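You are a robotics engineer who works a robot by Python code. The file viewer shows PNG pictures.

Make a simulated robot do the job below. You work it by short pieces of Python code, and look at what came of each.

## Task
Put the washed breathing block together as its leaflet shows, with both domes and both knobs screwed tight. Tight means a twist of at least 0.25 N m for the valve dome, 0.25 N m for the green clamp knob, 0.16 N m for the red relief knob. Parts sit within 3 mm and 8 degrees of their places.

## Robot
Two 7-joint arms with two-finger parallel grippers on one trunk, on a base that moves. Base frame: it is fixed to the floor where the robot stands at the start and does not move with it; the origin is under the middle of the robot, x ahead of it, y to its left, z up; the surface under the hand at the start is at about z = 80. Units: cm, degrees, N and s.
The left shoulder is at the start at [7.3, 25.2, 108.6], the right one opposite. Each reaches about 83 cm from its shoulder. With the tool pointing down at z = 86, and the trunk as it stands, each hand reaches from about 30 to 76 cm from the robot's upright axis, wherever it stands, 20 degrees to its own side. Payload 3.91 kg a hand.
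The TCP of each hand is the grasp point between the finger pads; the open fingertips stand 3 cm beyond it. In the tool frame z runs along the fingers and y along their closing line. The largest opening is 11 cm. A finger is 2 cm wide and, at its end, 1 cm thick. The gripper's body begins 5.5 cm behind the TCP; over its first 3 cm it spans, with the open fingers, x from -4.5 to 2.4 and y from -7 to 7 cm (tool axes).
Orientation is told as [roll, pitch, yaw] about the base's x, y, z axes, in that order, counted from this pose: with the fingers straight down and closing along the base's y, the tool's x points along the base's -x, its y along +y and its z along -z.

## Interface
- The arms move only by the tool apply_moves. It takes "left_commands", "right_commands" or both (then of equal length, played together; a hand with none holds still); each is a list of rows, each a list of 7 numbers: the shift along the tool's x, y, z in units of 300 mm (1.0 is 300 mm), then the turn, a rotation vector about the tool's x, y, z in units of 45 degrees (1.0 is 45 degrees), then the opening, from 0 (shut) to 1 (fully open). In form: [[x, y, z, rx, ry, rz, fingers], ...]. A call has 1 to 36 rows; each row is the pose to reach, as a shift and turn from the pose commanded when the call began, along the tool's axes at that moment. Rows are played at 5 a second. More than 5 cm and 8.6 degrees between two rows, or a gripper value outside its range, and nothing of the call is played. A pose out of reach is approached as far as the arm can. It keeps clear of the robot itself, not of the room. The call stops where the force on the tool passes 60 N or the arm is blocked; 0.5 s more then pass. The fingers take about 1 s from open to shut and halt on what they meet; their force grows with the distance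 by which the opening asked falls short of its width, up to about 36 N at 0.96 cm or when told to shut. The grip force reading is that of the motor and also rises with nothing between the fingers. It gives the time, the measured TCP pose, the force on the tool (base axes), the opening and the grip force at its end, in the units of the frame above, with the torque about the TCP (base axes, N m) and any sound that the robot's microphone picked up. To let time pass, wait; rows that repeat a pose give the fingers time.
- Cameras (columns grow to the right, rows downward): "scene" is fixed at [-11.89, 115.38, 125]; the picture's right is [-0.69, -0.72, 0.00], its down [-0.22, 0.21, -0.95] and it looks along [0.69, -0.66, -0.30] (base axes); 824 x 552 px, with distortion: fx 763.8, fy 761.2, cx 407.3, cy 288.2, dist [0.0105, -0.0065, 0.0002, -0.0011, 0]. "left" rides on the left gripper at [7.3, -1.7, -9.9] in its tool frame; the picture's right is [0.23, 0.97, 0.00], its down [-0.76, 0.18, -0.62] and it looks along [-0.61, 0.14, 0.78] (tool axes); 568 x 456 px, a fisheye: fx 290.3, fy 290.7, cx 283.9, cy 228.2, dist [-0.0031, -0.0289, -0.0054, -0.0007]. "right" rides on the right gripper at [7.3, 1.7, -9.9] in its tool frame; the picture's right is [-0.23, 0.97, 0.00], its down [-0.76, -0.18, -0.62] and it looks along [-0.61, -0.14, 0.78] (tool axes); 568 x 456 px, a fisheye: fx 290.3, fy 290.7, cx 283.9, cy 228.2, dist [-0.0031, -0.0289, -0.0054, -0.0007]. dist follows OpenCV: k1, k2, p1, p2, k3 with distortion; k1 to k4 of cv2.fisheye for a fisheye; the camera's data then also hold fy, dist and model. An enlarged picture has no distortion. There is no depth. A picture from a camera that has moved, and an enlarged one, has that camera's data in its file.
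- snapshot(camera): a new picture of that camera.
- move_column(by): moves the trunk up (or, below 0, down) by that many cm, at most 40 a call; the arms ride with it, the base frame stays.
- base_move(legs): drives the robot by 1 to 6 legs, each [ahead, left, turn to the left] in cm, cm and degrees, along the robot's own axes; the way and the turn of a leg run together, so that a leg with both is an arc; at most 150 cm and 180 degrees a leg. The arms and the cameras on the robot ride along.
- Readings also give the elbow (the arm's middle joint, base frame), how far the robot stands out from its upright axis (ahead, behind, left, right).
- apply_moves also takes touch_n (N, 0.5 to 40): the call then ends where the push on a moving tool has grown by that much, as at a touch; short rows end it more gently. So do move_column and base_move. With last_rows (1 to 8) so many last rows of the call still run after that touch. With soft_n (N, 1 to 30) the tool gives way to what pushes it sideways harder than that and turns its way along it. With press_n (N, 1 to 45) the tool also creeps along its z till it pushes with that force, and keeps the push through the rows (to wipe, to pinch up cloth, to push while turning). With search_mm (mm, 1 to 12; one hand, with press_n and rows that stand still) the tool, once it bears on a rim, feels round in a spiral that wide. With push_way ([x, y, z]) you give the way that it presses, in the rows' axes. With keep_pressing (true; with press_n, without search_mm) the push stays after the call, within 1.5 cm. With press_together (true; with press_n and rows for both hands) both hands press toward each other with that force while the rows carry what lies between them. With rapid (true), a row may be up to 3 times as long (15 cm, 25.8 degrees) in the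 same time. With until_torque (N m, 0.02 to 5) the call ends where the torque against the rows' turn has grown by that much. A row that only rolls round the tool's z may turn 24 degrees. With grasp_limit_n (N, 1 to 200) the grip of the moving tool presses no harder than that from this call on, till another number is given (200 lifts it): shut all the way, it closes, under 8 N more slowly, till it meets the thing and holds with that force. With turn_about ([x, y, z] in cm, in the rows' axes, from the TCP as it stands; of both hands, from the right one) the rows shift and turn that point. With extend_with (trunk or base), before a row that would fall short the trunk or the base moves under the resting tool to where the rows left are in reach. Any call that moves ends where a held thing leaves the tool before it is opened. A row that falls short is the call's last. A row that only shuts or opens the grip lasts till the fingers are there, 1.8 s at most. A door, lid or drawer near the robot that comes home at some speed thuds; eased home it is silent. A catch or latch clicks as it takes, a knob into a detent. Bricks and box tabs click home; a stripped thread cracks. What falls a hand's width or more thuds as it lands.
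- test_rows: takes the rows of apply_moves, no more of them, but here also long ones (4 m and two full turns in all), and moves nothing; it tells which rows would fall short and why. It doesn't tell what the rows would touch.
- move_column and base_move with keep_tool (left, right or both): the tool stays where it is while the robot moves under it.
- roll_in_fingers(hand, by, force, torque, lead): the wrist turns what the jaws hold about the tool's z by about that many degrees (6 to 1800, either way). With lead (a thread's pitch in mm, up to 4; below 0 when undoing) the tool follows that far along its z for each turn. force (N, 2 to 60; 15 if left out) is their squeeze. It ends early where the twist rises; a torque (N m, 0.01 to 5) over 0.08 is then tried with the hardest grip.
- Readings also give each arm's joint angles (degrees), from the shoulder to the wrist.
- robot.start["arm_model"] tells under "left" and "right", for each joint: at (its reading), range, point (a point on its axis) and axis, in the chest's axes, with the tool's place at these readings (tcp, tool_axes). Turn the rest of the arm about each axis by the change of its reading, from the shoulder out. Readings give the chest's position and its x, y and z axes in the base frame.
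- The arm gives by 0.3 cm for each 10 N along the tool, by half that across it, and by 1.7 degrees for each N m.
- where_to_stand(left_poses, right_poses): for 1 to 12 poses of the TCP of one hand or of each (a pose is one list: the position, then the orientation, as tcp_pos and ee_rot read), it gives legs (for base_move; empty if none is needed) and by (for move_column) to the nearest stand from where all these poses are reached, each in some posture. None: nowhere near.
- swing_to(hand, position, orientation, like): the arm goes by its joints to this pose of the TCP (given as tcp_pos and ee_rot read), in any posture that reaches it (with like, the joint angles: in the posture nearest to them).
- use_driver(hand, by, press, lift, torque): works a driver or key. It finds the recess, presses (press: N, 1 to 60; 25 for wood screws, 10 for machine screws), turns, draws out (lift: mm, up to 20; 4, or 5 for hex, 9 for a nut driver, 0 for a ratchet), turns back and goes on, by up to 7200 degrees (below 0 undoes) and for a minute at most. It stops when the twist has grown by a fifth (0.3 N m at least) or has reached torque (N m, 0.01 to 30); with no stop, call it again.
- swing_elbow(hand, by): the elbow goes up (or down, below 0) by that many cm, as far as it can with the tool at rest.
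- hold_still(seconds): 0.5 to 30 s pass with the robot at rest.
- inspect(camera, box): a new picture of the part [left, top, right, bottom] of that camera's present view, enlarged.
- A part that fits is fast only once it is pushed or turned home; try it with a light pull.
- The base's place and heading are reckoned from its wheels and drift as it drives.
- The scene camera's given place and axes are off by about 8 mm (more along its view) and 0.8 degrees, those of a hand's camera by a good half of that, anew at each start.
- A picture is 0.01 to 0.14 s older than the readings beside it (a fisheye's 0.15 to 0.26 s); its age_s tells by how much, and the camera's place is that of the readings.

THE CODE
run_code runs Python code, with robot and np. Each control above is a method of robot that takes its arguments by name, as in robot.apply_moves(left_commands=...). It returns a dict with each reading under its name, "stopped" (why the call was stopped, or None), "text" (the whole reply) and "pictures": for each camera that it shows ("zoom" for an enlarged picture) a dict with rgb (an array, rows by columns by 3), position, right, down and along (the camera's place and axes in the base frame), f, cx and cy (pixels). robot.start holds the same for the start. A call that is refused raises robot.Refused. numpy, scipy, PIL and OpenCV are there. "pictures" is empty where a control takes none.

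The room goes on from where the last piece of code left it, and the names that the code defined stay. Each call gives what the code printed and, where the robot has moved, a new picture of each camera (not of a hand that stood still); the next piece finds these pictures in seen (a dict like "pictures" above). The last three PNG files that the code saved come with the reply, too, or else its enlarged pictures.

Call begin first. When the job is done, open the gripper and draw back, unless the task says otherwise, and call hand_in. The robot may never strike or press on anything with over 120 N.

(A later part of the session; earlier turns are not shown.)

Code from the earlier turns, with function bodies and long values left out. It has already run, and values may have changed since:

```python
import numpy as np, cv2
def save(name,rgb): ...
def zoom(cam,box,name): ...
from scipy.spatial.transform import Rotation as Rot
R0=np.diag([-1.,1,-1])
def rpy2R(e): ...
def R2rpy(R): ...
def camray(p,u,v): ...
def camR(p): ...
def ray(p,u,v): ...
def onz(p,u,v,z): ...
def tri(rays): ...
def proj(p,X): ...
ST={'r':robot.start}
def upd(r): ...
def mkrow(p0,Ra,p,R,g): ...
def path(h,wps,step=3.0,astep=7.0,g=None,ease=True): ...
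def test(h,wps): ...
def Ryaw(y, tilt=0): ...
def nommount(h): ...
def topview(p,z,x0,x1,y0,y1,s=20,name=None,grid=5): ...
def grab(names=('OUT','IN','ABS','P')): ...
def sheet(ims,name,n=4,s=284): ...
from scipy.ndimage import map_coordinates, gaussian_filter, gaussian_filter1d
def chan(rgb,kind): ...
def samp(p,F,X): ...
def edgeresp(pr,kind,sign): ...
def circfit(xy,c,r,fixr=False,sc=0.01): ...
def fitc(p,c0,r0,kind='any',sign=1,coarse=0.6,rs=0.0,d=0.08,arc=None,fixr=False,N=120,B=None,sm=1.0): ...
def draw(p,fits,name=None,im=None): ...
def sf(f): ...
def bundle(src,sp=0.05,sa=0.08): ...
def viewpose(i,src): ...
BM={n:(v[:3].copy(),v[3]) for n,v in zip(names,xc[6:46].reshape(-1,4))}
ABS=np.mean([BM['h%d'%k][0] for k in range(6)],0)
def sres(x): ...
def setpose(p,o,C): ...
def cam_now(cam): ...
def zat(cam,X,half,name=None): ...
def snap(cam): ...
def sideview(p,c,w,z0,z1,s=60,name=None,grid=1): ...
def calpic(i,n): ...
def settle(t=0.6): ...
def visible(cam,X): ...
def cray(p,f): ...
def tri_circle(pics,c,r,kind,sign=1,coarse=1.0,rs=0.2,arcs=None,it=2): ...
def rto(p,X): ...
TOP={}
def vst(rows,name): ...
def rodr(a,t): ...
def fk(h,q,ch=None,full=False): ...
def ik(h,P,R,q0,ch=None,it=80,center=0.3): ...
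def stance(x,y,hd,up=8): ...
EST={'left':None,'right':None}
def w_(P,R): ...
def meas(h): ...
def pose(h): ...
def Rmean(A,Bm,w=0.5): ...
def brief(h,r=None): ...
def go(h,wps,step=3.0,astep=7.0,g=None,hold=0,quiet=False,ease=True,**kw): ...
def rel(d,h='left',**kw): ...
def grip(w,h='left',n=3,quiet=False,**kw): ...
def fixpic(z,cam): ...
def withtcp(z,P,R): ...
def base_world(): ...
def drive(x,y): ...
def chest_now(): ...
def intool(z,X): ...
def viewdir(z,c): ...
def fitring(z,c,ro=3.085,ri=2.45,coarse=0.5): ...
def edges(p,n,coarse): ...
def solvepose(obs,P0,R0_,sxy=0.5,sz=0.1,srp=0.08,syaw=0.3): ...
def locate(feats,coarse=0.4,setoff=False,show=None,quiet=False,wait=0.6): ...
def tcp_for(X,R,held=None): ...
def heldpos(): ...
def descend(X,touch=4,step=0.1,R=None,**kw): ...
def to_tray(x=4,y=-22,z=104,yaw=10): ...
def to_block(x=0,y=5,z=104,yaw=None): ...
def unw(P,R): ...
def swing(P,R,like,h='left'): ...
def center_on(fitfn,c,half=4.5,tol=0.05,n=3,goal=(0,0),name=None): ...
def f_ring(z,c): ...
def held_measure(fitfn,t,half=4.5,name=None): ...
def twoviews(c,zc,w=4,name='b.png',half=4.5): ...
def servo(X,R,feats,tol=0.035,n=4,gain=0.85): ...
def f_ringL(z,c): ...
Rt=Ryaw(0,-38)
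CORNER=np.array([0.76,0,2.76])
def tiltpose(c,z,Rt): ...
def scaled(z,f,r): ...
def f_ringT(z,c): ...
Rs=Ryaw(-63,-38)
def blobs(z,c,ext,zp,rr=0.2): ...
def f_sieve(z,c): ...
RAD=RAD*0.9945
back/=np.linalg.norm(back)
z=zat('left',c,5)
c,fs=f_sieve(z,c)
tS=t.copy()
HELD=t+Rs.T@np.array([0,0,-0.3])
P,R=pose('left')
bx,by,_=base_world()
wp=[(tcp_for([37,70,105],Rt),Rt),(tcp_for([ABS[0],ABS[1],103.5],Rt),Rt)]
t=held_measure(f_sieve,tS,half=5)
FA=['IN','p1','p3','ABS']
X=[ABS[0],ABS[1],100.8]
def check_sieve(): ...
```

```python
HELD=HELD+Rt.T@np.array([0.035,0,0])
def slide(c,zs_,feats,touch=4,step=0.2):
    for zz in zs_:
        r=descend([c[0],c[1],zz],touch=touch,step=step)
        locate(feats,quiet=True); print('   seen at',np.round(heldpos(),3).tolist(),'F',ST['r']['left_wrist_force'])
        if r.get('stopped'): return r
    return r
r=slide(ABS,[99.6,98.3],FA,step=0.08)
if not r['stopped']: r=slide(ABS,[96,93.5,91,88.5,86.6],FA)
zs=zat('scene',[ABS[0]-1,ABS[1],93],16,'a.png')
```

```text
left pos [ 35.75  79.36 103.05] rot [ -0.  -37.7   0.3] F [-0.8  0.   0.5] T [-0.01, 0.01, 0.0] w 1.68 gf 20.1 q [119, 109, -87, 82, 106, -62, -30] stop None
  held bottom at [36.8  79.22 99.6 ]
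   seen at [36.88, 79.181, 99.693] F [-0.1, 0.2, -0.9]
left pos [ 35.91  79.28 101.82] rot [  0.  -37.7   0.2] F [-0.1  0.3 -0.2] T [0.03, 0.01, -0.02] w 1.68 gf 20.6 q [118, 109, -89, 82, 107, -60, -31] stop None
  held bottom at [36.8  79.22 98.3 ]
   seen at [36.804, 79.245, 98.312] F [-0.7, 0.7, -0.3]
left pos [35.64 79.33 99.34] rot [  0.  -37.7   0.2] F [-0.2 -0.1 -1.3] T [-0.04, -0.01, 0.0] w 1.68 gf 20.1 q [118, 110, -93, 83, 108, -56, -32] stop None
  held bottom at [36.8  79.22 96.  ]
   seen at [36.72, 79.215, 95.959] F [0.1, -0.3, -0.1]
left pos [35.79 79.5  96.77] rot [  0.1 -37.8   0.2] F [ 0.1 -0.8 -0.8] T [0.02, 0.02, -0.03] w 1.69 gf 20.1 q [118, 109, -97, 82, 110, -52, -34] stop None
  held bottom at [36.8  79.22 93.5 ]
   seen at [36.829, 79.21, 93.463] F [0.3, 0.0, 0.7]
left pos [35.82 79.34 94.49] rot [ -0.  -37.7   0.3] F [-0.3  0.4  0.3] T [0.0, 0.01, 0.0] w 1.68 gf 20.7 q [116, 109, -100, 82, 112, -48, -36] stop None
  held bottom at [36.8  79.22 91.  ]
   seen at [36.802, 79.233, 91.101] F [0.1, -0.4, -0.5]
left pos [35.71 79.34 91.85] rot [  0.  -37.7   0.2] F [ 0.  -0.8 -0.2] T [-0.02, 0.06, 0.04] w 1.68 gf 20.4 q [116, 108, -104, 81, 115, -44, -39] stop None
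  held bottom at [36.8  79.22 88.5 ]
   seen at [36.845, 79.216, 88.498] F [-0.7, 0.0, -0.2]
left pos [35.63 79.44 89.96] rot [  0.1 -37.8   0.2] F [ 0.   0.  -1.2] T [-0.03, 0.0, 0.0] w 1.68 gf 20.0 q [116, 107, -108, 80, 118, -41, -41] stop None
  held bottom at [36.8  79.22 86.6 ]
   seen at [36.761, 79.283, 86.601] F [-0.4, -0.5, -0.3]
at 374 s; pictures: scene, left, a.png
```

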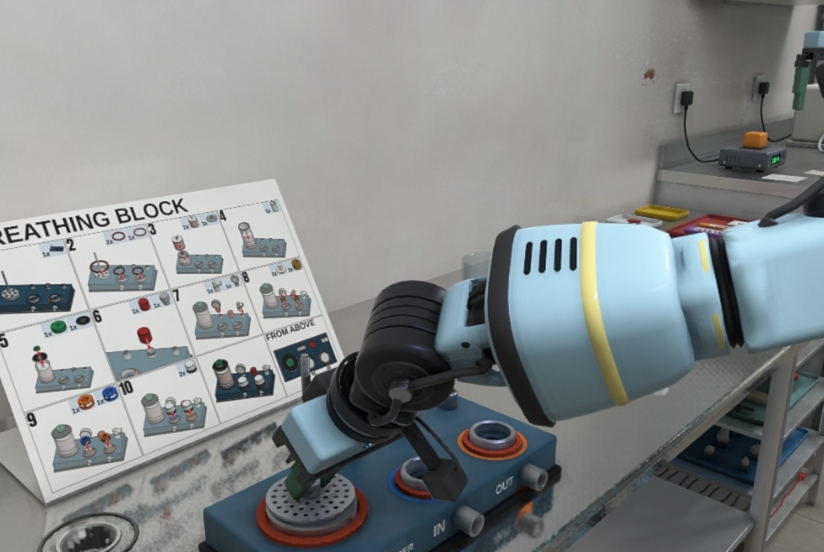

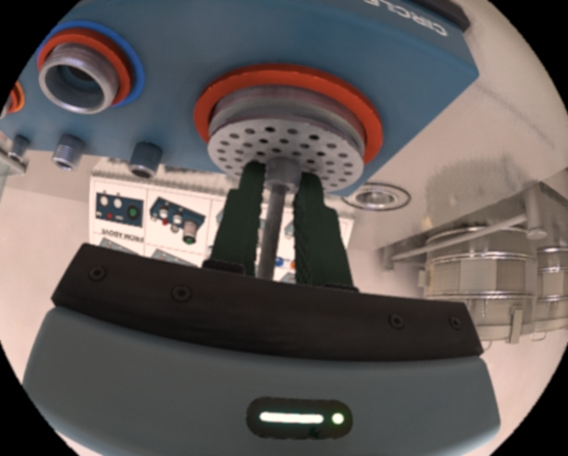

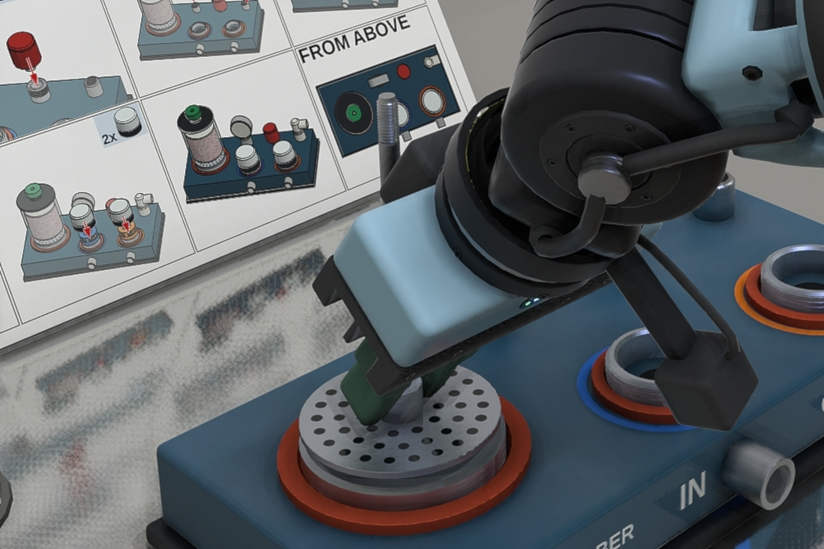

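```python
r=descend([ABS[0],ABS[1],85.7],touch=3,step=0.08)
grip(4,n=4)
P,R=pose('left')
r=go('left',[(P+[-0.3,0,1.0],R),(P+[-3.5,0,6],R),([31,73,104],R),([38,55,106],Ryaw(0))],step=2)
zs=zat('scene',ABS,9); sideview(zs,ABS,6,81,91,70,'a.png')
to_tray(5,-20,yaw=-20)
Rg=Ryaw(-45); cC=TOP['cart'].copy()
r=go('left',([cC[0],cC[1],98],Rg),g=9.6/11)
def f_hole(r0,coarse=0.8):
    def fn(z,c):
        f=fitc(z,c,r0,'dark',coarse=coarse,rs=0.04); return f['c'],[f]
    return fn
cC,t=center_on(f_hole(0.474),cC,half=6,tol=0.1,name='b.png')
```

```text
left pos [35.72 79.16 89.58] rot [  0.1 -37.8   0.2] F [-0.2  0.3  0.8] T [0.03, 0.01, -0.01] w 1.68 gf 19.9 q [116, 107, -109, 80, 118, -40, -42] stop stopped in row 10 (left hand): the force on the tool changed by as much as was asked; the commanded pose now lies on the row's line, as far along as the tool got
   >> stopped in row 10 (left hand): the force on the tool changed by as much as was asked; the commanded pose now lies on the row's line, as far along as the tool got
  held bottom at [36.83 79.15 86.19]
left pos [35.71 79.16 89.58] rot [  0.1 -37.8   0.2] F [0.2 0.9 0. ] T [-0.02, -0.02, -0.01] w 3.97 gf 0.0 q [116, 107, -109, 80, 118, -40, -42] stop None
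left pos [ 38.12  55.12 106.05] rot [ 0.   0.2 -0. ] F [ 0.   0.5 -0.5] T [0.0, -0.01, 0.0] w 3.97 gf 0.1 q [96, 88, -52, 110, 96, -108, 23] stop None
base [  5.08 -20.25  -0.02]
left pos [ 46.82  21.97 105.92] rot [ -0.2  -0.1 -20. ] F [ 0.7 -0.2 -0.1] T [-0.01, 0.0, 0.0] w 3.97 gf 0.1 q [99, 75, -53, 112, 94, -111, 16] stop None
left pos [64.87 14.43 98.15] rot [  0.3   0.2 -44.9] F [-0.5 -0.2 -0.2] T [0.0, 0.01, 0.01] w 9.6 gf 0.1 q [104, 44, -66, 74, 77, -103, -17] stop None
  part at [64.91 14.32 89.56] in tool [-0.133, -0.078, 8.6] [(np.float64(0.48), np.float64(1.0))]
  part at [65.   14.39 89.56] in tool [0.014, -0.089, 8.533] [(np.float64(0.478), np.float64(1.0))]
at 393 s; pictures: scene, right, left, a.png, b.png
```

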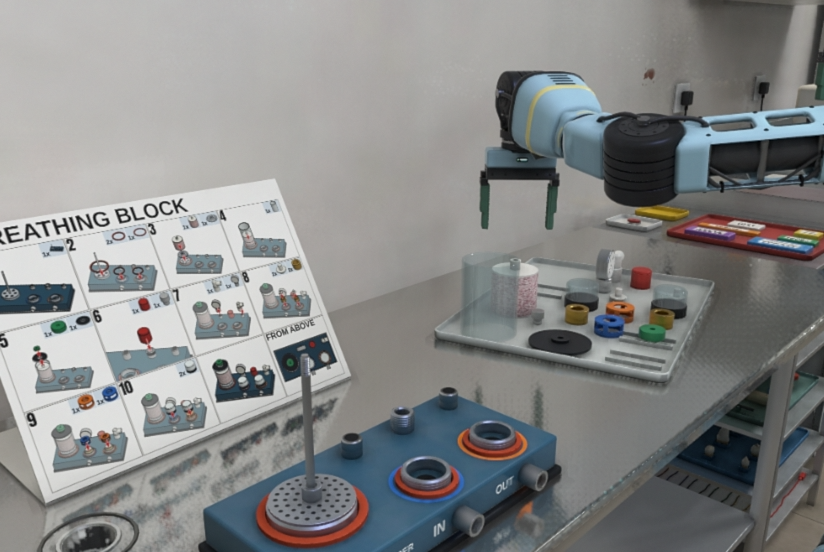

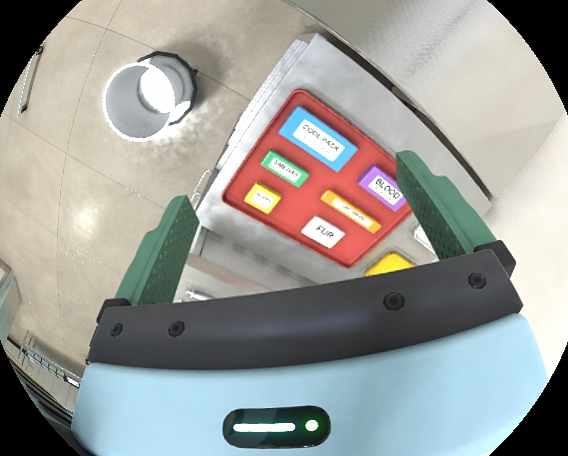

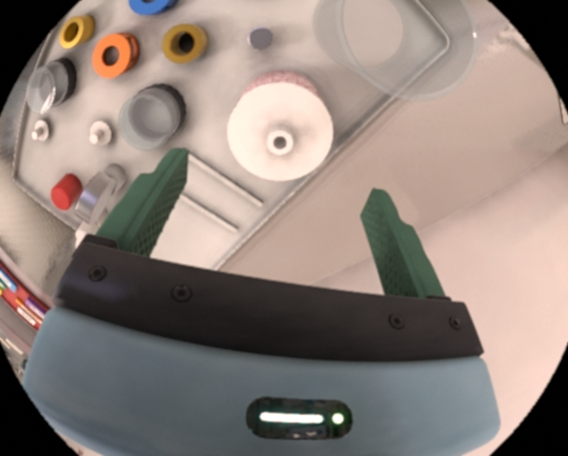

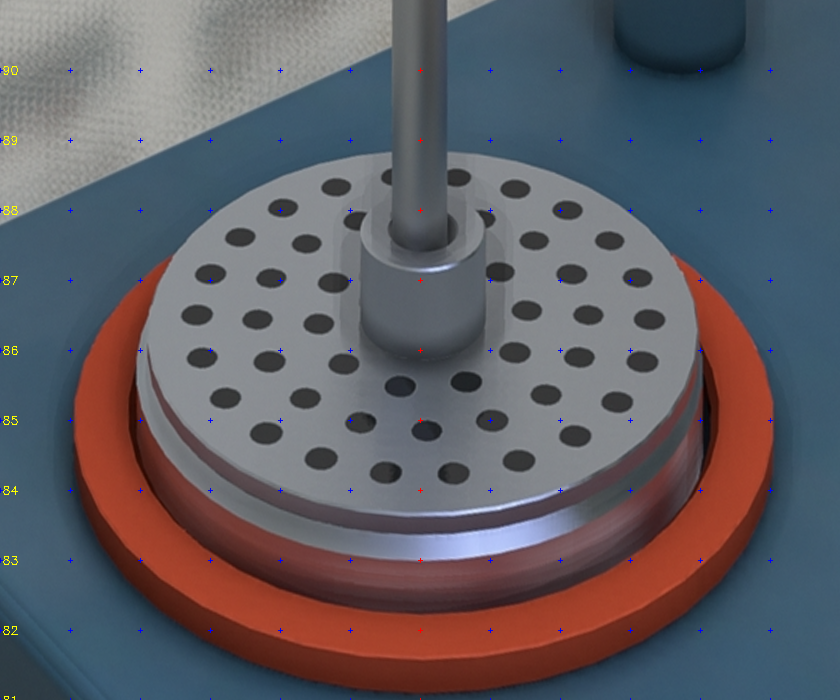

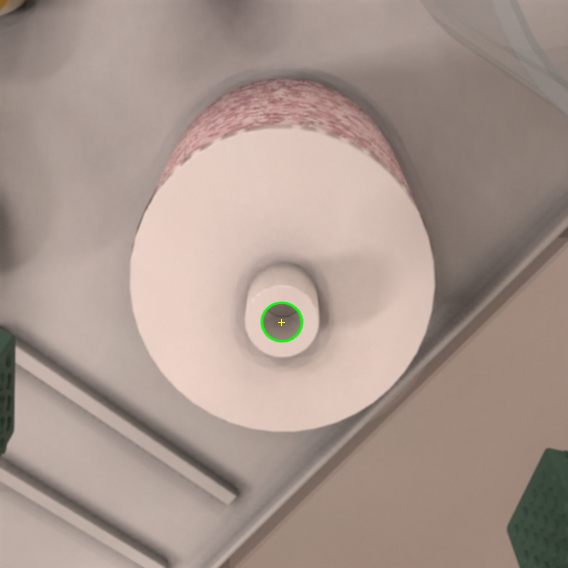

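```python
z=zat('left',[cC[0],cC[1],88],6); a0=viewdir(z,cC); f=fitc(z,[cC[0],cC[1],88],3.9,'bright',coarse=0.3,rs=0.08,arc=(a0-100,a0+100)); print(sf(f))
P,R=pose('left'); r=go('left',([P[0],P[1],92],R),step=1.2)
cC,t=center_on(f_hole(0.474,0.5),cC,half=5,tol=0.08)
P,R=pose('left'); r=go('left',([P[0],P[1],89.0],R),step=0.3,touch_n=3)
cC,t=center_on(f_hole(0.474,0.5),cC,half=5,tol=0.1)
grip(0,grasp_limit_n=25,n=6); settle()
cC,t=center_on(f_hole(0.474,0.5),cC,half=5,n=1)
r=rel([0,0,3],step=0.6)
t=held_measure(f_hole(0.474,0.4),t,half=3)
P,R=pose('left'); z=zat('left',P+R@(t+[0,0,1.56]),6); P,R=z['tcp']; c=P+R@(t+[0,0,1.56]); a0=viewdir(z,c); f=fitc(z,c,3.9,'bright',coarse=0.3,rs=0.08,arc=(a0-70,a0+70)); print(sf(f),intool(z,f['c'])); draw(z,[f],'a.png')
r=settle(1.5); brief('left')
```

```text
c [64.995, 14.397, 88.0] r 3.870 inl 1.00 rms 0.005
left pos [64.99 14.28 91.75] rot [  0.3   0.2 -45. ] F [-0.4  0.4  0.7] T [0.01, 0.0, -0.01] w 9.6 gf 0.0 q [98, 44, -68, 74, 75, -96, -17] stop None
  part at [64.96 14.4  89.56] in tool [0.079, 0.03, 2.278] [(np.float64(0.475), np.float64(1.0))]
  part at [64.96 14.45 89.56] in tool [-0.082, -0.06, 2.381] [(np.float64(0.477), np.float64(1.0))]
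  part at [64.97 14.38 89.56] in tool [0.042, 0.038, 2.342] [(np.float64(0.477), np.float64(1.0))]
left pos [65.   14.27 89.08] rot [  0.3   0.2 -45.1] F [-0.4 -0.6 -0.3] T [-0.01, 0.02, -0.02] w 9.6 gf 0.0 q [96, 43, -68, 73, 74, -93, -18] stop None
  part at [65.   14.37 89.56] in tool [0.031, 0.052, -0.483] [(np.float64(0.475), np.float64(1.0))]
left pos [65.01 14.27 89.1 ] rot [  0.3   0.2 -45. ] F [-0.4 -0.2 -0.6] T [0.0, -0.09, -0.01] w 7.74 gf 21.2 q [96, 43, -68, 73, 74, -93, -18] stop None
  part at [64.97 14.35 89.56] in tool [0.038, -0.002, -0.473] [(np.float64(0.477), np.float64(1.0))]
left pos [64.88 14.35 92.06] rot [  0.4   0.  -44.9] F [-0.4  0.5 -4.9] T [0.01, -0.01, 0.01] w 7.74 gf 21.7 q [98, 44, -67, 74, 74, -96, -18] stop None
  held [0.041, 0.004, -0.473] [(0.477, 1.0)]
c [64.887, 14.372, 90.911] r 3.843 inl 0.67 rms 0.008 [0.03 0.   1.09]
left pos [64.89 14.34 92.02] rot [  0.2   0.1 -45.1] F [-0.1 -0.4 -5. ] T [-0.03, 0.01, -0.03] w 7.74 gf 22.3 q [98, 44, -67, 74, 74, -96, -18] stop None
at 408 s; pictures: scene, left, a.png
```

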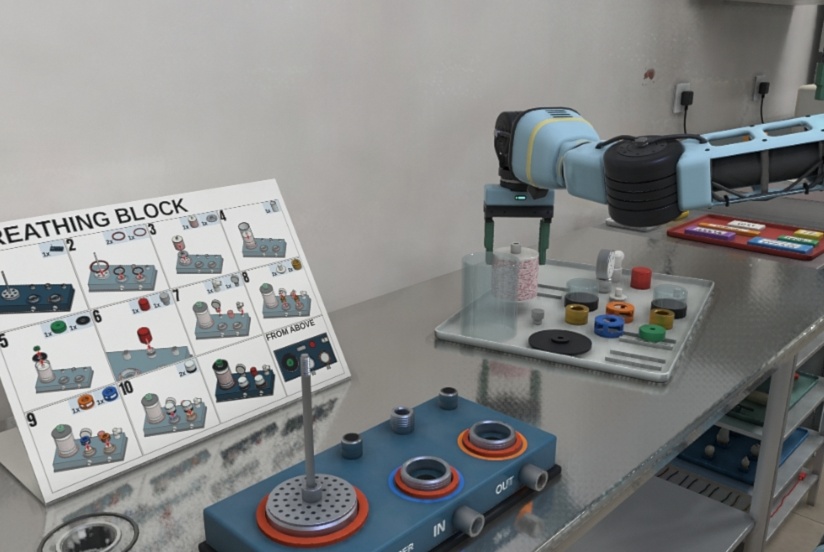

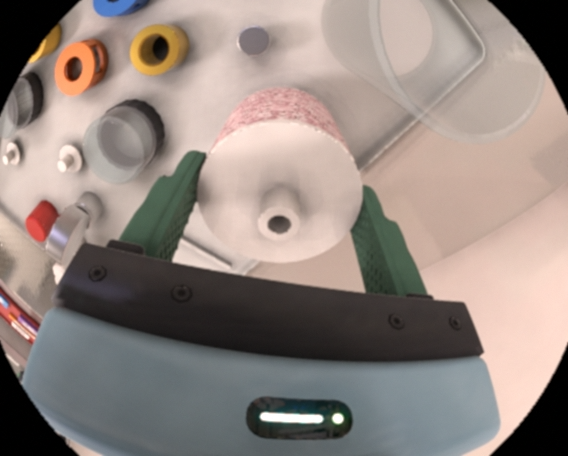

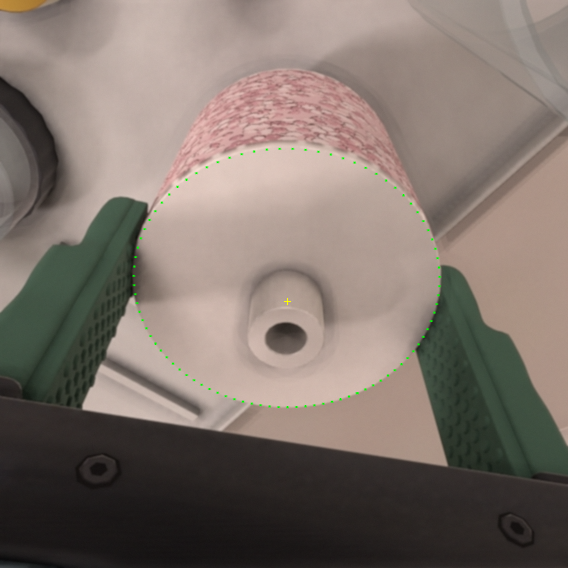

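```python
tC=t.copy(); Rpick=rpy2R([0.3,0.2,-45]); HELD=tC+Rpick.T@np.array([0,0,-9.12]); print(HELD)
AX=Rpick.T@np.array([0,0,1.])
r=rel([0,0,12],step=2)
to_block(2,8,z=106,yaw=0)
r=upd(robot.move_column(by=6)); EST['left']=None; brief('left'); print(r['trunk travel left (down, up)'])
wp=[(tcp_for([37,68,103.5],R0),R0),(tcp_for([ABS[0],ABS[1],102.5],R0),R0)]
print(test('left',wp+[(tcp_for([ABS[0],ABS[1],86],R0),R0)]))
```

```text
[ 0.01 -0.04  8.65]
left pos [ 64.99  14.44 103.98] rot [  0.3   0.2 -44.8] F [ 0.1  0.7 -5.4] T [0.01, -0.01, 0.03] w 7.74 gf 21.7 q [112, 43, -69, 73, 81, -107, -17] stop None
base [ 1.87  7.32 -0.32]
left pos [ 44.07  47.28 106.16] rot [-0.4  0.  -0.3] F [-0.7 -0.1 -0.1] T [0.05, 0.02, 0.01] w 1.7 gf 0.0 q [115, 75, -71, 113, 98, -107, 40] stop stopped in leg 1: the held thing left the tool; the commanded pose is now the measured one
   >> heard: thud | stopped in leg 1: the held thing left the tool; the commanded pose is now the measured one
left pos [ 43.97  47.22 111.98] rot [-0.8  0.4 -0.4] F [-0.4  0.   0.4] T [-0.01, -0.02, -0.01] w 0.0 gf 17.6 q [85, 67, -46, 108, 90, -115, 38] stop None
[-47.2, 4.3]
every row is in reach
at 419 s; pictures: scene, right, left
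```

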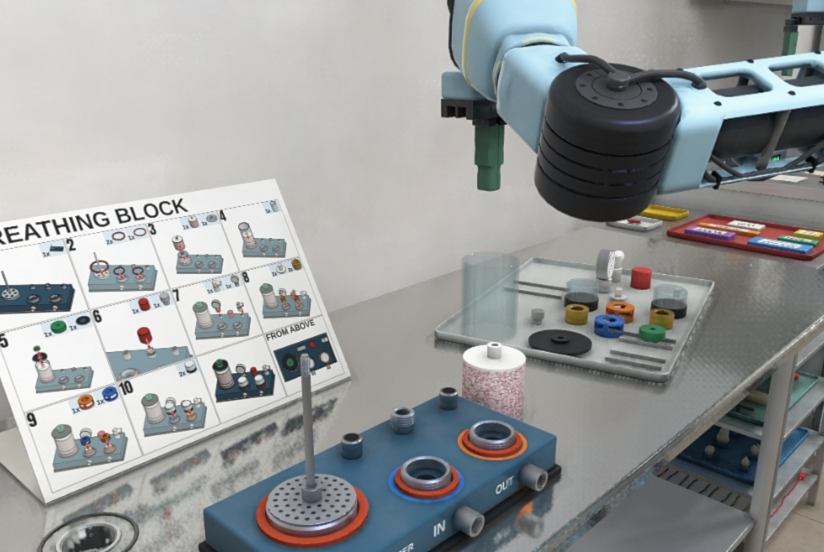

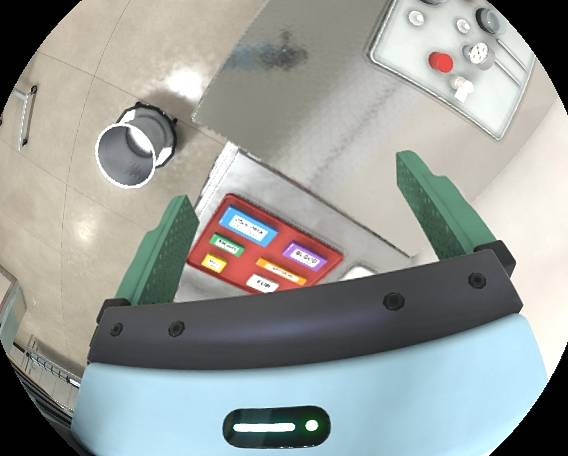

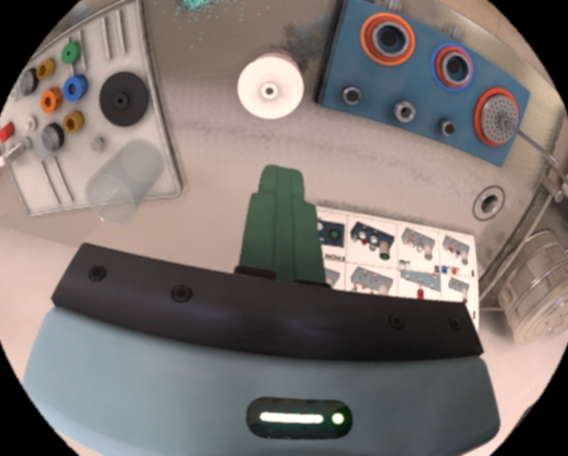

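```python
grip(10,n=5,grasp_limit_n=200)
r=go('left',([44,50,104],R0)); 
locate(['IN','OUT','p1','p3'],coarse=1.0,setoff=True)
zs=zat('scene',[42,46,85],10,'a.png')
zs=zat('scene',[36,66,86],20); draw(zs,[BM[k] for k in('IN','OUT','p1','p3')],'b.png')
p=snap('left'); c=onz(p,*proj(p,[[43,45,89.1]])[0],89.1); z=zat('left',[43,45,86],9); topview(z,89.1,36,50,38,54,45,'c.png',grid=1)
```

```text
left pos [ 43.97  47.13 112.31] rot [-0.3 -0.1 -0.1] F [-0.1 -0.2  0.1] T [0.01, -0.01, 0.03] w 10.0 gf 0.0 q [85, 67, -46, 109, 90, -115, 38] stop None
left pos [ 43.95  50.19 103.82] rot [-0.3 -0.1 -0.1] F [-0.3 -0.1  0.1] T [0.01, 0.02, -0.01] w 10.0 gf 0.1 q [76, 74, -52, 108, 85, -100, 32] stop None
loc [('IN', np.float64(1.0)), ('OUT', np.float64(1.0)), ('p1', np.float64(1.0)), ('p3', np.float64(1.0))] corr [ 0.14 -0.15 -0.06 -0.02  0.13 -0.01] rms 0.007 P [44.028, 50.025, 103.824] rot [-0.38  0.   -0.18]
at 423 s; pictures: scene, left, a.png, b.png, c.png
```

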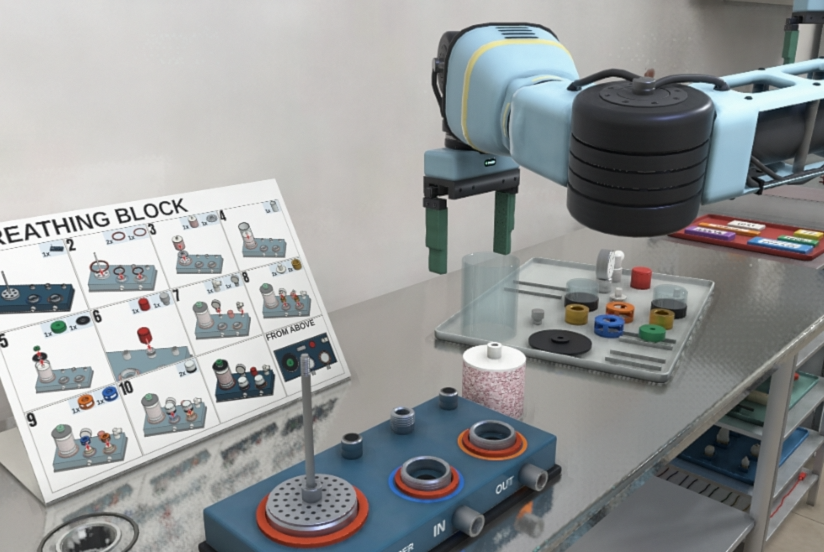

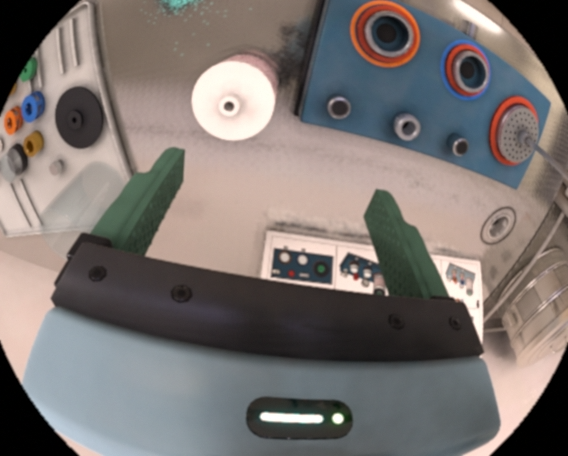

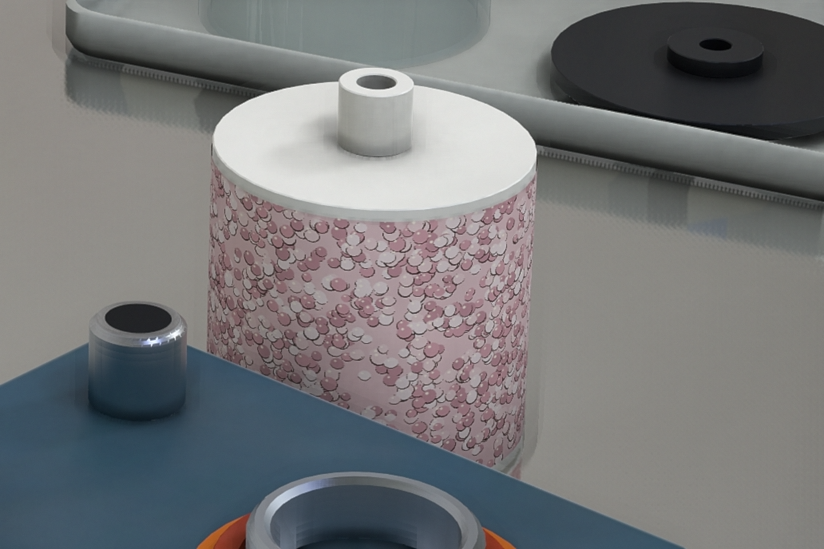

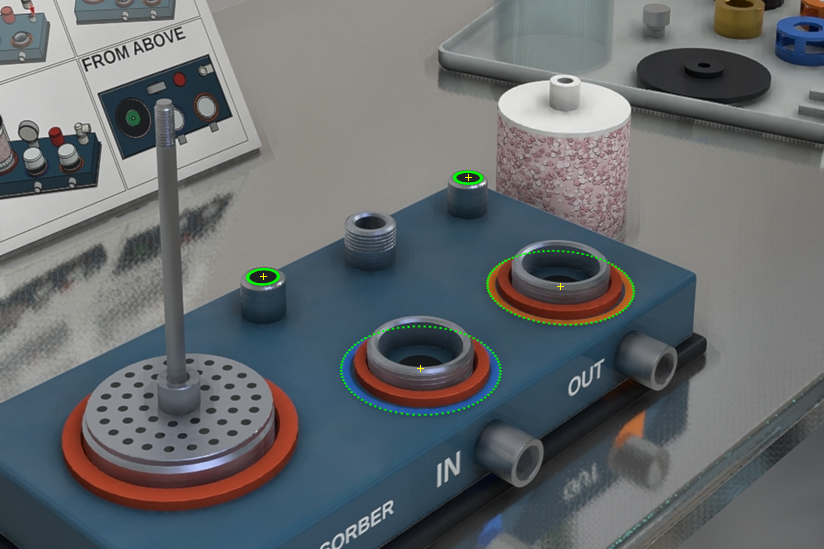

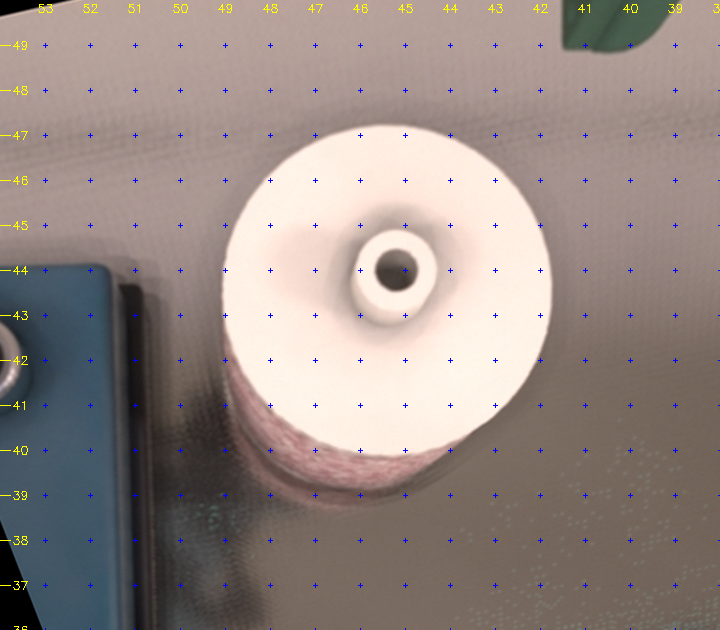

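```python
Rg=Ryaw(-50); cC=np.array([44.0,45.2,89.12])
r=go('left',([cC[0],cC[1],96],Rg),g=9.4/11); r=go('left',([cC[0],cC[1],91.5],Rg),step=1)
cC,t=center_on(f_hole(0.474,0.6),cC,half=4,tol=0.1)
P,R=pose('left'); r=go('left',([P[0],P[1],87.7],R),step=0.3,touch_n=3)
cC,t=center_on(f_hole(0.474,0.5),cC,half=4,tol=0.1)
grip(0,n=8); settle(); Rpick=meas('left')[1]
cC,t=center_on(f_hole(0.474,0.5),cC,half=4,n=1)
r=rel([0,0,1.2],step=0.2)
for k in range(4):
    t2=held_measure(f_hole(0.474,0.5),t,half=3); print(ST['r']['clock'],ST['r']['left_grip_force'],ST['r']['left_gripper_width'],ST['r']['left_wrist_force']); settle(3)
```

```text
left pos [44.03 45.06 95.87] rot [  0.2   0.3 -50. ] F [-0.4  0.2  0. ] T [-0.03, -0.01, -0.01] w 9.4 gf 0.2 q [72, 69, -60, 112, 78, -92, -10] stop None
left pos [44.04 45.22 91.66] rot [  0.1   0.1 -50. ] F [0.3 1.1 0.4] T [0.02, -0.02, 0.0] w 9.4 gf 0.1 q [67, 68, -61, 109, 74, -87, -11] stop None
  part at [43.95 45.07 89.12] in tool [-0.011, -0.099, 2.515] [(np.float64(0.477), np.float64(1.0))]
left pos [44.04 44.97 87.69] rot [  0.1   0.1 -50. ] F [-0.3  1.  -0.2] T [0.01, 0.06, 0.0] w 9.4 gf 0.1 q [64, 66, -63, 107, 70, -82, -12] stop None
  part at [43.92 45.12 89.12] in tool [0.11, -0.003, -1.417] [(np.float64(0.476), np.float64(1.0))]
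  part at [44.   45.07 89.12] in tool [-0.022, -0.01, -1.544] [(np.float64(0.475), np.float64(1.0))]
left pos [43.99 45.05 87.5 ] rot [  0.1   0.1 -50. ] F [-0.2  0.7  1.4] T [-0.09, 0.14, -0.03] w 7.78 gf 36.1 q [64, 66, -63, 107, 70, -82, -12] stop None
  part at [44.01 45.07 89.12] in tool [-0.019, -0.014, -1.544] [(np.float64(0.474), np.float64(0.93))]
left pos [44.1  45.23 88.77] rot [  0.1   0.1 -50. ] F [-0.8  0.6 -5. ] T [0.01, -0.02, -0.01] w 7.78 gf 35.7 q [65, 67, -62, 108, 72, -84, -12] stop None
  held [-0.019, -0.008, -1.544] [(0.475, 1.0)]
439.1 36.3 7.78 [0.1, 0.9, -5.4]
  held [-0.018, -0.008, -1.544] [(0.475, 1.0)]
442.7 36.1 7.78 [0.3, -0.8, -5.9]
  held [-0.019, -0.009, -1.544] [(0.475, 1.0)]
446.3 36.1 7.78 [-0.1, 0.1, -4.7]
  held [-0.019, -0.008, -1.544] [(0.475, 1.0)]
449.9 36.3 7.78 [-0.3, -0.8, -6.1]
at 453 s; pictures: scene, left, 681_zoom.png, 684_zoom.png, 687_zoom.png
```

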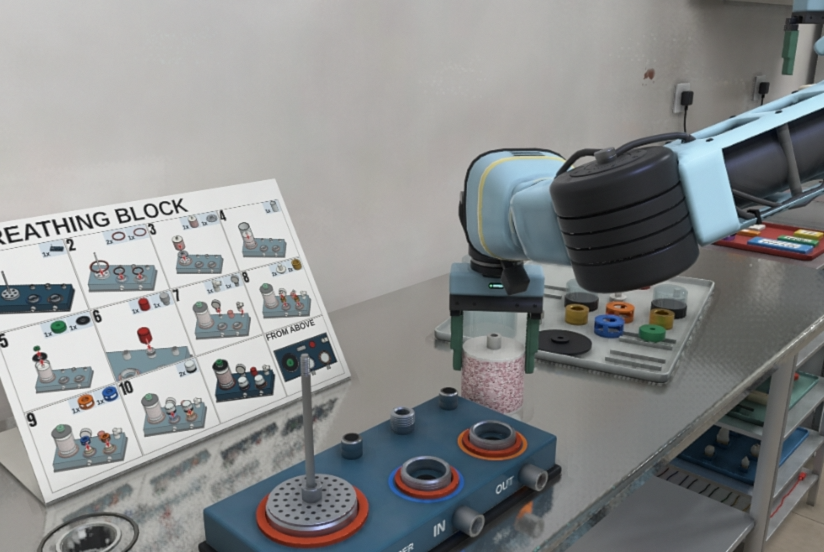

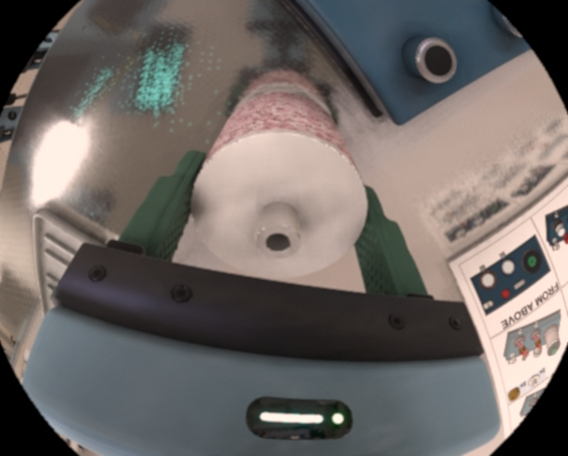

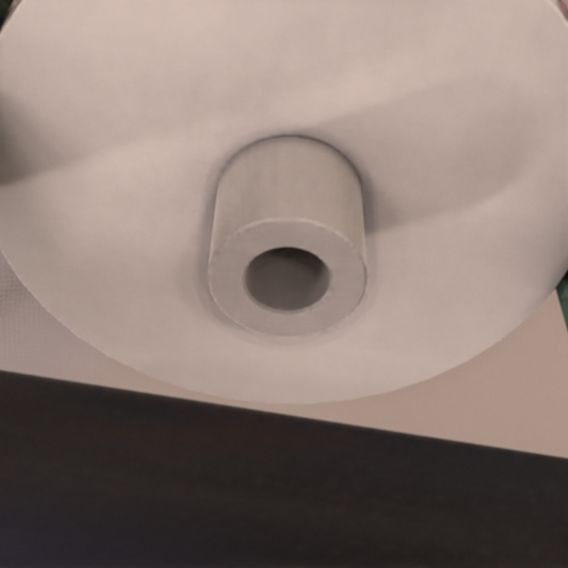

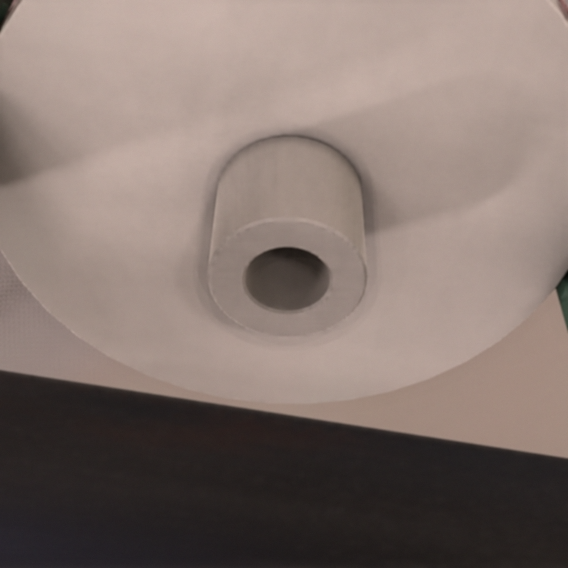

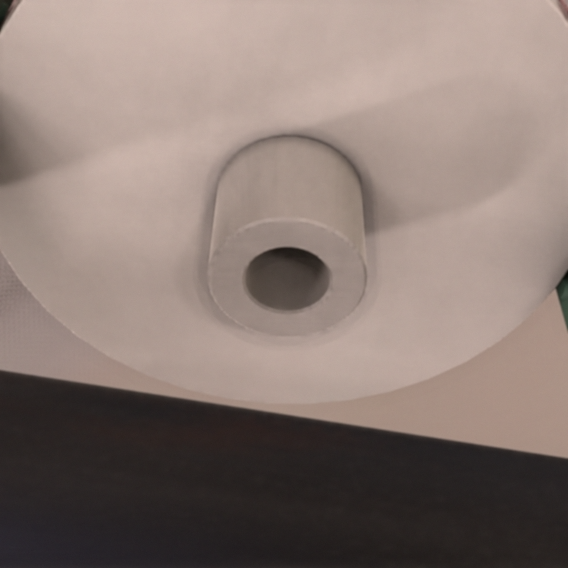

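```python
tC=t2.copy(); HELD=tC+Rpick.T@np.array([0,0,-9.12]); print(HELD)
def smooth(h,P1,R1,n,**kw):
    """one straight move with a cosine speed profile"""
    p0,Ra=pose(h); rv=Rot.from_matrix(Ra.T@R1).as_rotvec(); ss=(1-np.cos(np.pi*np.arange(1,n+1)/n))/2
    return go(h,[(p0+(np.array(P1)-p0)*s,Ra@Rot.from_rotvec(rv*s).as_matrix()) for s in ss],step=5,astep=8.5,ease=False,**kw)
P,R=pose('left')
r=smooth('left',[P[0],P[1]-0.5,98],Rg,18); t2=held_measure(f_hole(0.474,0.5),tC,half=3)
r=smooth('left',[41,50,104],R0,30); t2=held_measure(f_hole(0.474,0.5),tC,half=3)
print(test('left',[(tcp_for([38,66,101.8],R0),R0),(tcp_for([ABS[0],ABS[1],101.8],R0),R0),(tcp_for([ABS[0],ABS[1],87],R0),R0)]))
save('a.png',seen['scene']['rgb'][:8,:8])
```

```text
[-0.03 -0.02  7.58]
left pos [43.98 44.6  98.03] rot [  0.1   0.2 -50. ] F [ 0.3  0.5 -5.4] T [0.01, -0.04, 0.01] w 7.78 gf 36.0 q [72, 68, -56, 113, 79, -96, -10] stop None
  held [-0.019, -0.009, -1.544] [(0.475, 0.98)]
left pos [ 40.96  50.17 104.  ] rot [-0.3  0.4 -0.1] F [ 0.5 -0.2 -4.7] T [0.0, 0.04, 0.04] w 7.78 gf 36.2 q [75, 80, -52, 115, 88, -98, 33] stop None
  held [-0.018, -0.007, -1.544] [(0.473, 0.97)]
every row is in reach
at 464 s; pictures: scene, left, a.png
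```

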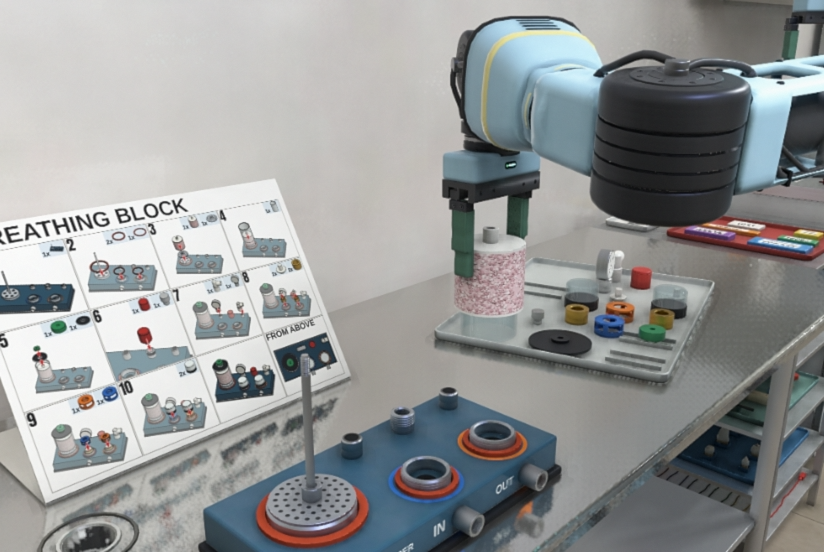

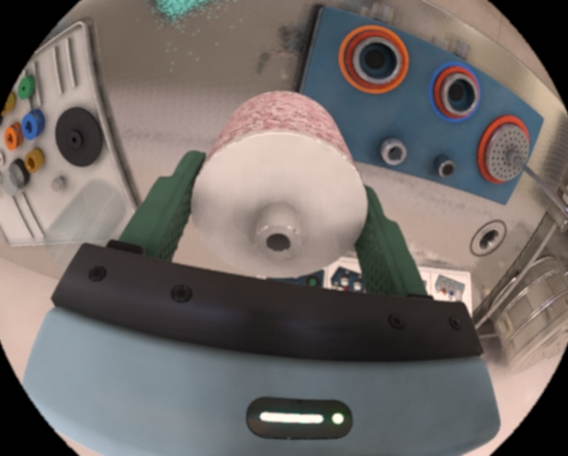

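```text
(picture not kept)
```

```python
FB=['IN','OUT','p1','p3']
r=smooth('left',tcp_for([39,62,102.3],R0),R0,24); t2=held_measure(f_hole(0.474,0.5),tC,half=3)
r=smooth('left',tcp_for([ABS[0],ABS[1],102.3],R0),R0,30); t2=held_measure(f_hole(0.474,0.5),tC,half=3)
locate(FB)
X=[ABS[0],ABS[1],100.9]
r=smooth('left',tcp_for(X,R0),R0,8); e=servo(X,R0,FB,tol=0.04,n=3)
def silh(zs,c,rad,z0,z1,win=0.35):
    """lateral offset (to the picture's right) of an upright cylinder from the axis c, by its two outlines"""
    c=np.array(c,float)[:2]; d=c-zs['position'][:2]; d/=np.linalg.norm(d); e=np.array([d[1],-d[0]])
    F=gaussian_filter(zs['rgb'].astype(np.float32),(0.7,0.7,0)); out=[]
    for sg in(-1,1):
        a=sg*rad+np.linspace(-win,win,141); Z,A=np.meshgrid(np.linspace(z0,z1,30),a,indexing='ij')
        pr=np.nanmean(samp(zs,F,np.stack([c[0]+A*e[0],c[1]+A*e[1],Z],-1)),0); g=gaussian_filter1d(np.linalg.norm(np.gradient(pr,axis=0),axis=1),2); out.append(a[g.argmax()])
    print('  silhouette z %.1f-%.1f: offset %.3f radius %.3f  right dir'%(z0,z1,np.mean(out),(out[1]-out[0])/2),e); return np.mean(out),e
zs=zat('scene',[ABS[0],ABS[1],103],13); sideview(zs,ABS,5.5,96,111,55,'a.png')
silh(zs,ABS,3.88,101.2,102.5); silh(zs,ABS,0.39,96.5,98,0.2)
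```

```text
left pos [ 39.07  62.11 109.87] rot [ 0.   0.  -0.2] F [ 0.9  0.1 -4.7] T [0.0, 0.0, 0.01] w 7.78 gf 36.0 q [77, 90, -47, 101, 92, -102, 12] stop None
  held [-0.018, -0.007, -1.544] [(0.475, 1.0)]
left pos [ 36.64  79.21 109.77] rot [-0.1  0.   0.2] F [-0.1 -0.3 -4.8] T [-0.01, -0.01, 0.04] w 7.78 gf 35.6 q [77, 88, -43, 67, 82, -104, -22] stop None
  held [-0.019, -0.008, -1.544] [(0.475, 1.0)]
loc [('IN', np.float64(1.0)), ('OUT', np.float64(1.0)), ('p1', np.float64(1.0)), ('p3', np.float64(1.0))] corr [ 0.06  0.07  0.01 -0.03  0.01  0.09] rms 0.006 P [36.707, 79.314, 109.806] rot [-0.14 -0.03  0.39]
left pos [ 36.75  79.15 108.59] rot [-0.1  0.  -0.1] F [-0.4 -0.6 -5.9] T [0.01, 0.03, -0.03] w 7.78 gf 35.9 q [75, 88, -44, 68, 84, -102, -22] stop None
  servo err [-0.01, 0.021, -0.003] ang [0.14 0.01 0.14]
  silhouette z 101.2-102.5: offset -0.010 radius 3.895  right dir [-0.59 -0.81]
  silhouette z 96.5-98.0: offset -0.007 radius 0.391  right dir [-0.59 -0.81]
at 480 s; pictures: scene, left, a.png
```

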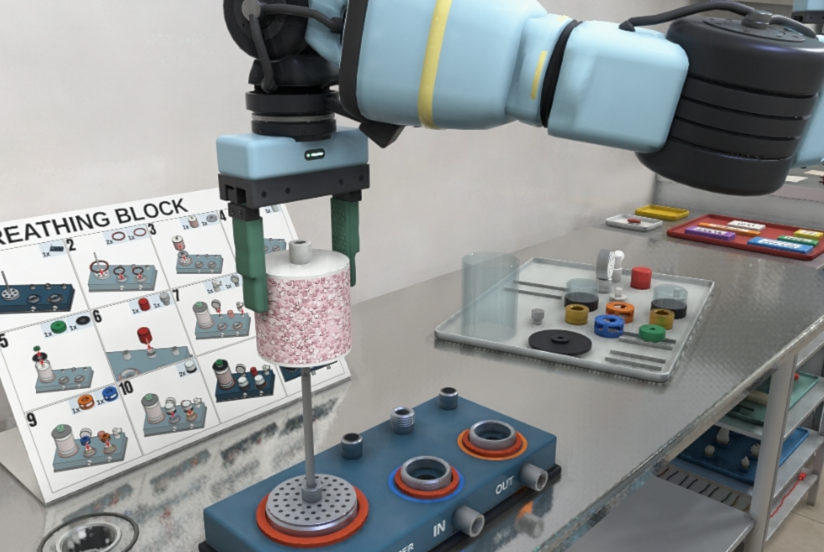

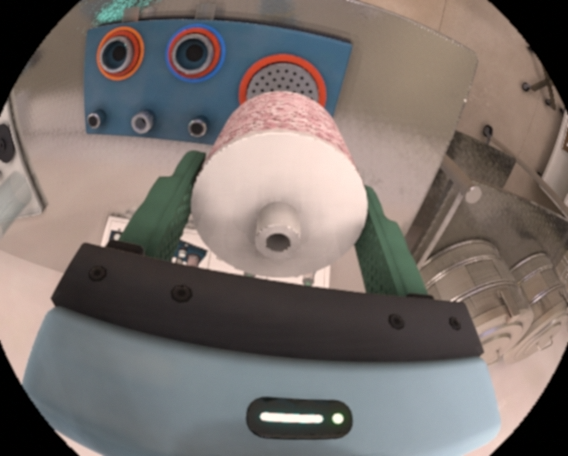

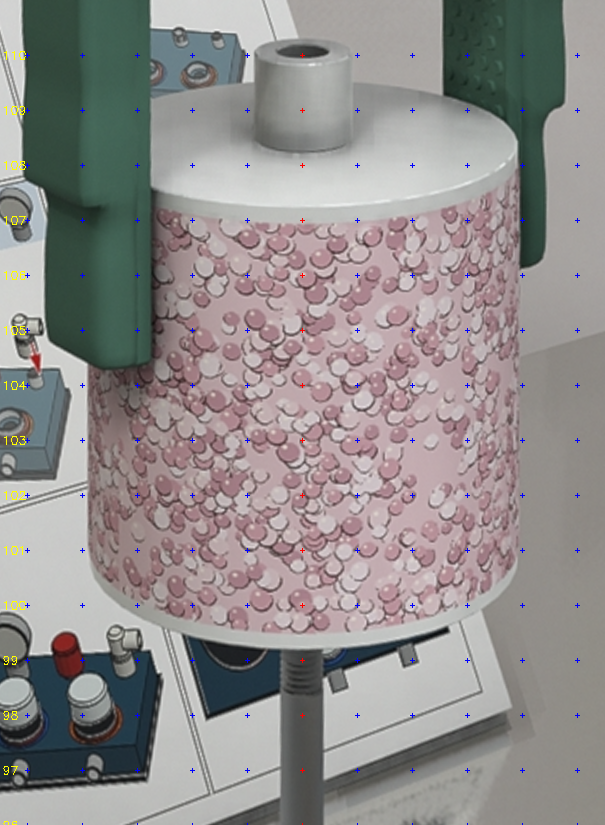

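```python
r=slide(ABS,[99.6,98.3],FB,step=0.08,touch=4)
if not r['stopped']: r=slide(ABS,[96,93.5,91,88.4],FB,step=0.15)
if not r['stopped']: r=slide(ABS,[87.2],FB,step=0.06,touch=6)
settle(1.0); brief('left')
zs=zat('scene',[ABS[0],ABS[1],94],15); sideview(zs,ABS,7,81,103,40,'a.png')
```

```text
left pos [ 36.82  79.23 107.34] rot [-0.1  0.  -0.1] F [-0.1 -0.2 -5.3] T [0.01, -0.03, 0.03] w 7.78 gf 35.9 q [73, 89, -46, 68, 86, -99, -21] stop None
  held bottom at [36.8  79.22 99.6 ]
   seen at [36.819, 79.111, 99.592] F [-0.1, 0.0, -5.7]
left pos [ 36.78  79.36 105.96] rot [-0.1  0.  -0.1] F [ 0.6  0.1 -4.8] T [0.02, -0.01, 0.01] w 7.78 gf 36.2 q [71, 89, -47, 68, 87, -96, -21] stop None
  held bottom at [36.8  79.22 98.3 ]
   seen at [36.804, 79.279, 98.33] F [0.1, -0.1, -4.9]
left pos [ 36.75  79.22 103.66] rot [-0.1  0.  -0.1] F [ 0.2  0.  -4.7] T [0.01, 0.0, -0.01] w 7.78 gf 36.3 q [68, 90, -49, 69, 89, -92, -21] stop None
  held bottom at [36.8  79.22 96.  ]
   seen at [36.733, 79.255, 96.013] F [-0.7, -0.1, -4.8]
left pos [ 36.74  79.27 101.25] rot [-0.1  0.  -0.1] F [ 0.7 -0.1 -6. ] T [-0.01, -0.01, 0.01] w 7.78 gf 35.8 q [66, 90, -51, 69, 90, -88, -21] stop None
  held bottom at [36.8  79.22 93.5 ]
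   seen at [36.852, 79.183, 93.512] F [0.0, 0.6, -6.2]
left pos [36.81 79.25 98.56] rot [-0.1  0.  -0.1] F [ 0.2  0.3 -5. ] T [0.0, -0.01, 0.01] w 7.78 gf 36.0 q [63, 89, -53, 68, 92, -84, -21] stop None
  held bottom at [36.8  79.22 91.  ]
   seen at [36.777, 79.22, 90.967] F [-0.9, 0.3, -5.7]
left pos [36.74 79.34 96.72] rot [-0.1  0.  -0.1] F [-1.  -1.  -6.1] T [0.03, -0.03, 0.02] w 7.78 gf 35.8 q [62, 88, -54, 67, 92, -81, -22] stop stopped in row 14 (left hand): the force on the tool changed by as much as was asked; the commanded pose now lies on the row's line, as far along as the tool got
   >> stopped in row 14 (left hand): the force on the tool changed by as much as was asked; the commanded pose now lies on the row's line, as far along as the tool got
  held bottom at [36.77 79.31 89.14]
   seen at [36.834, 79.284, 89.182] F [-1.4, -1.1, -5.2]
left pos [36.74 79.34 96.73] rot [ 0.   0.  -0.1] F [-0.3 -1.9 -5.2] T [0.02, -0.04, -0.01] w 7.78 gf 35.9 q [62, 88, -54, 67, 92, -81, -22] stop None
at 507 s; pictures: scene, left, a.png
```

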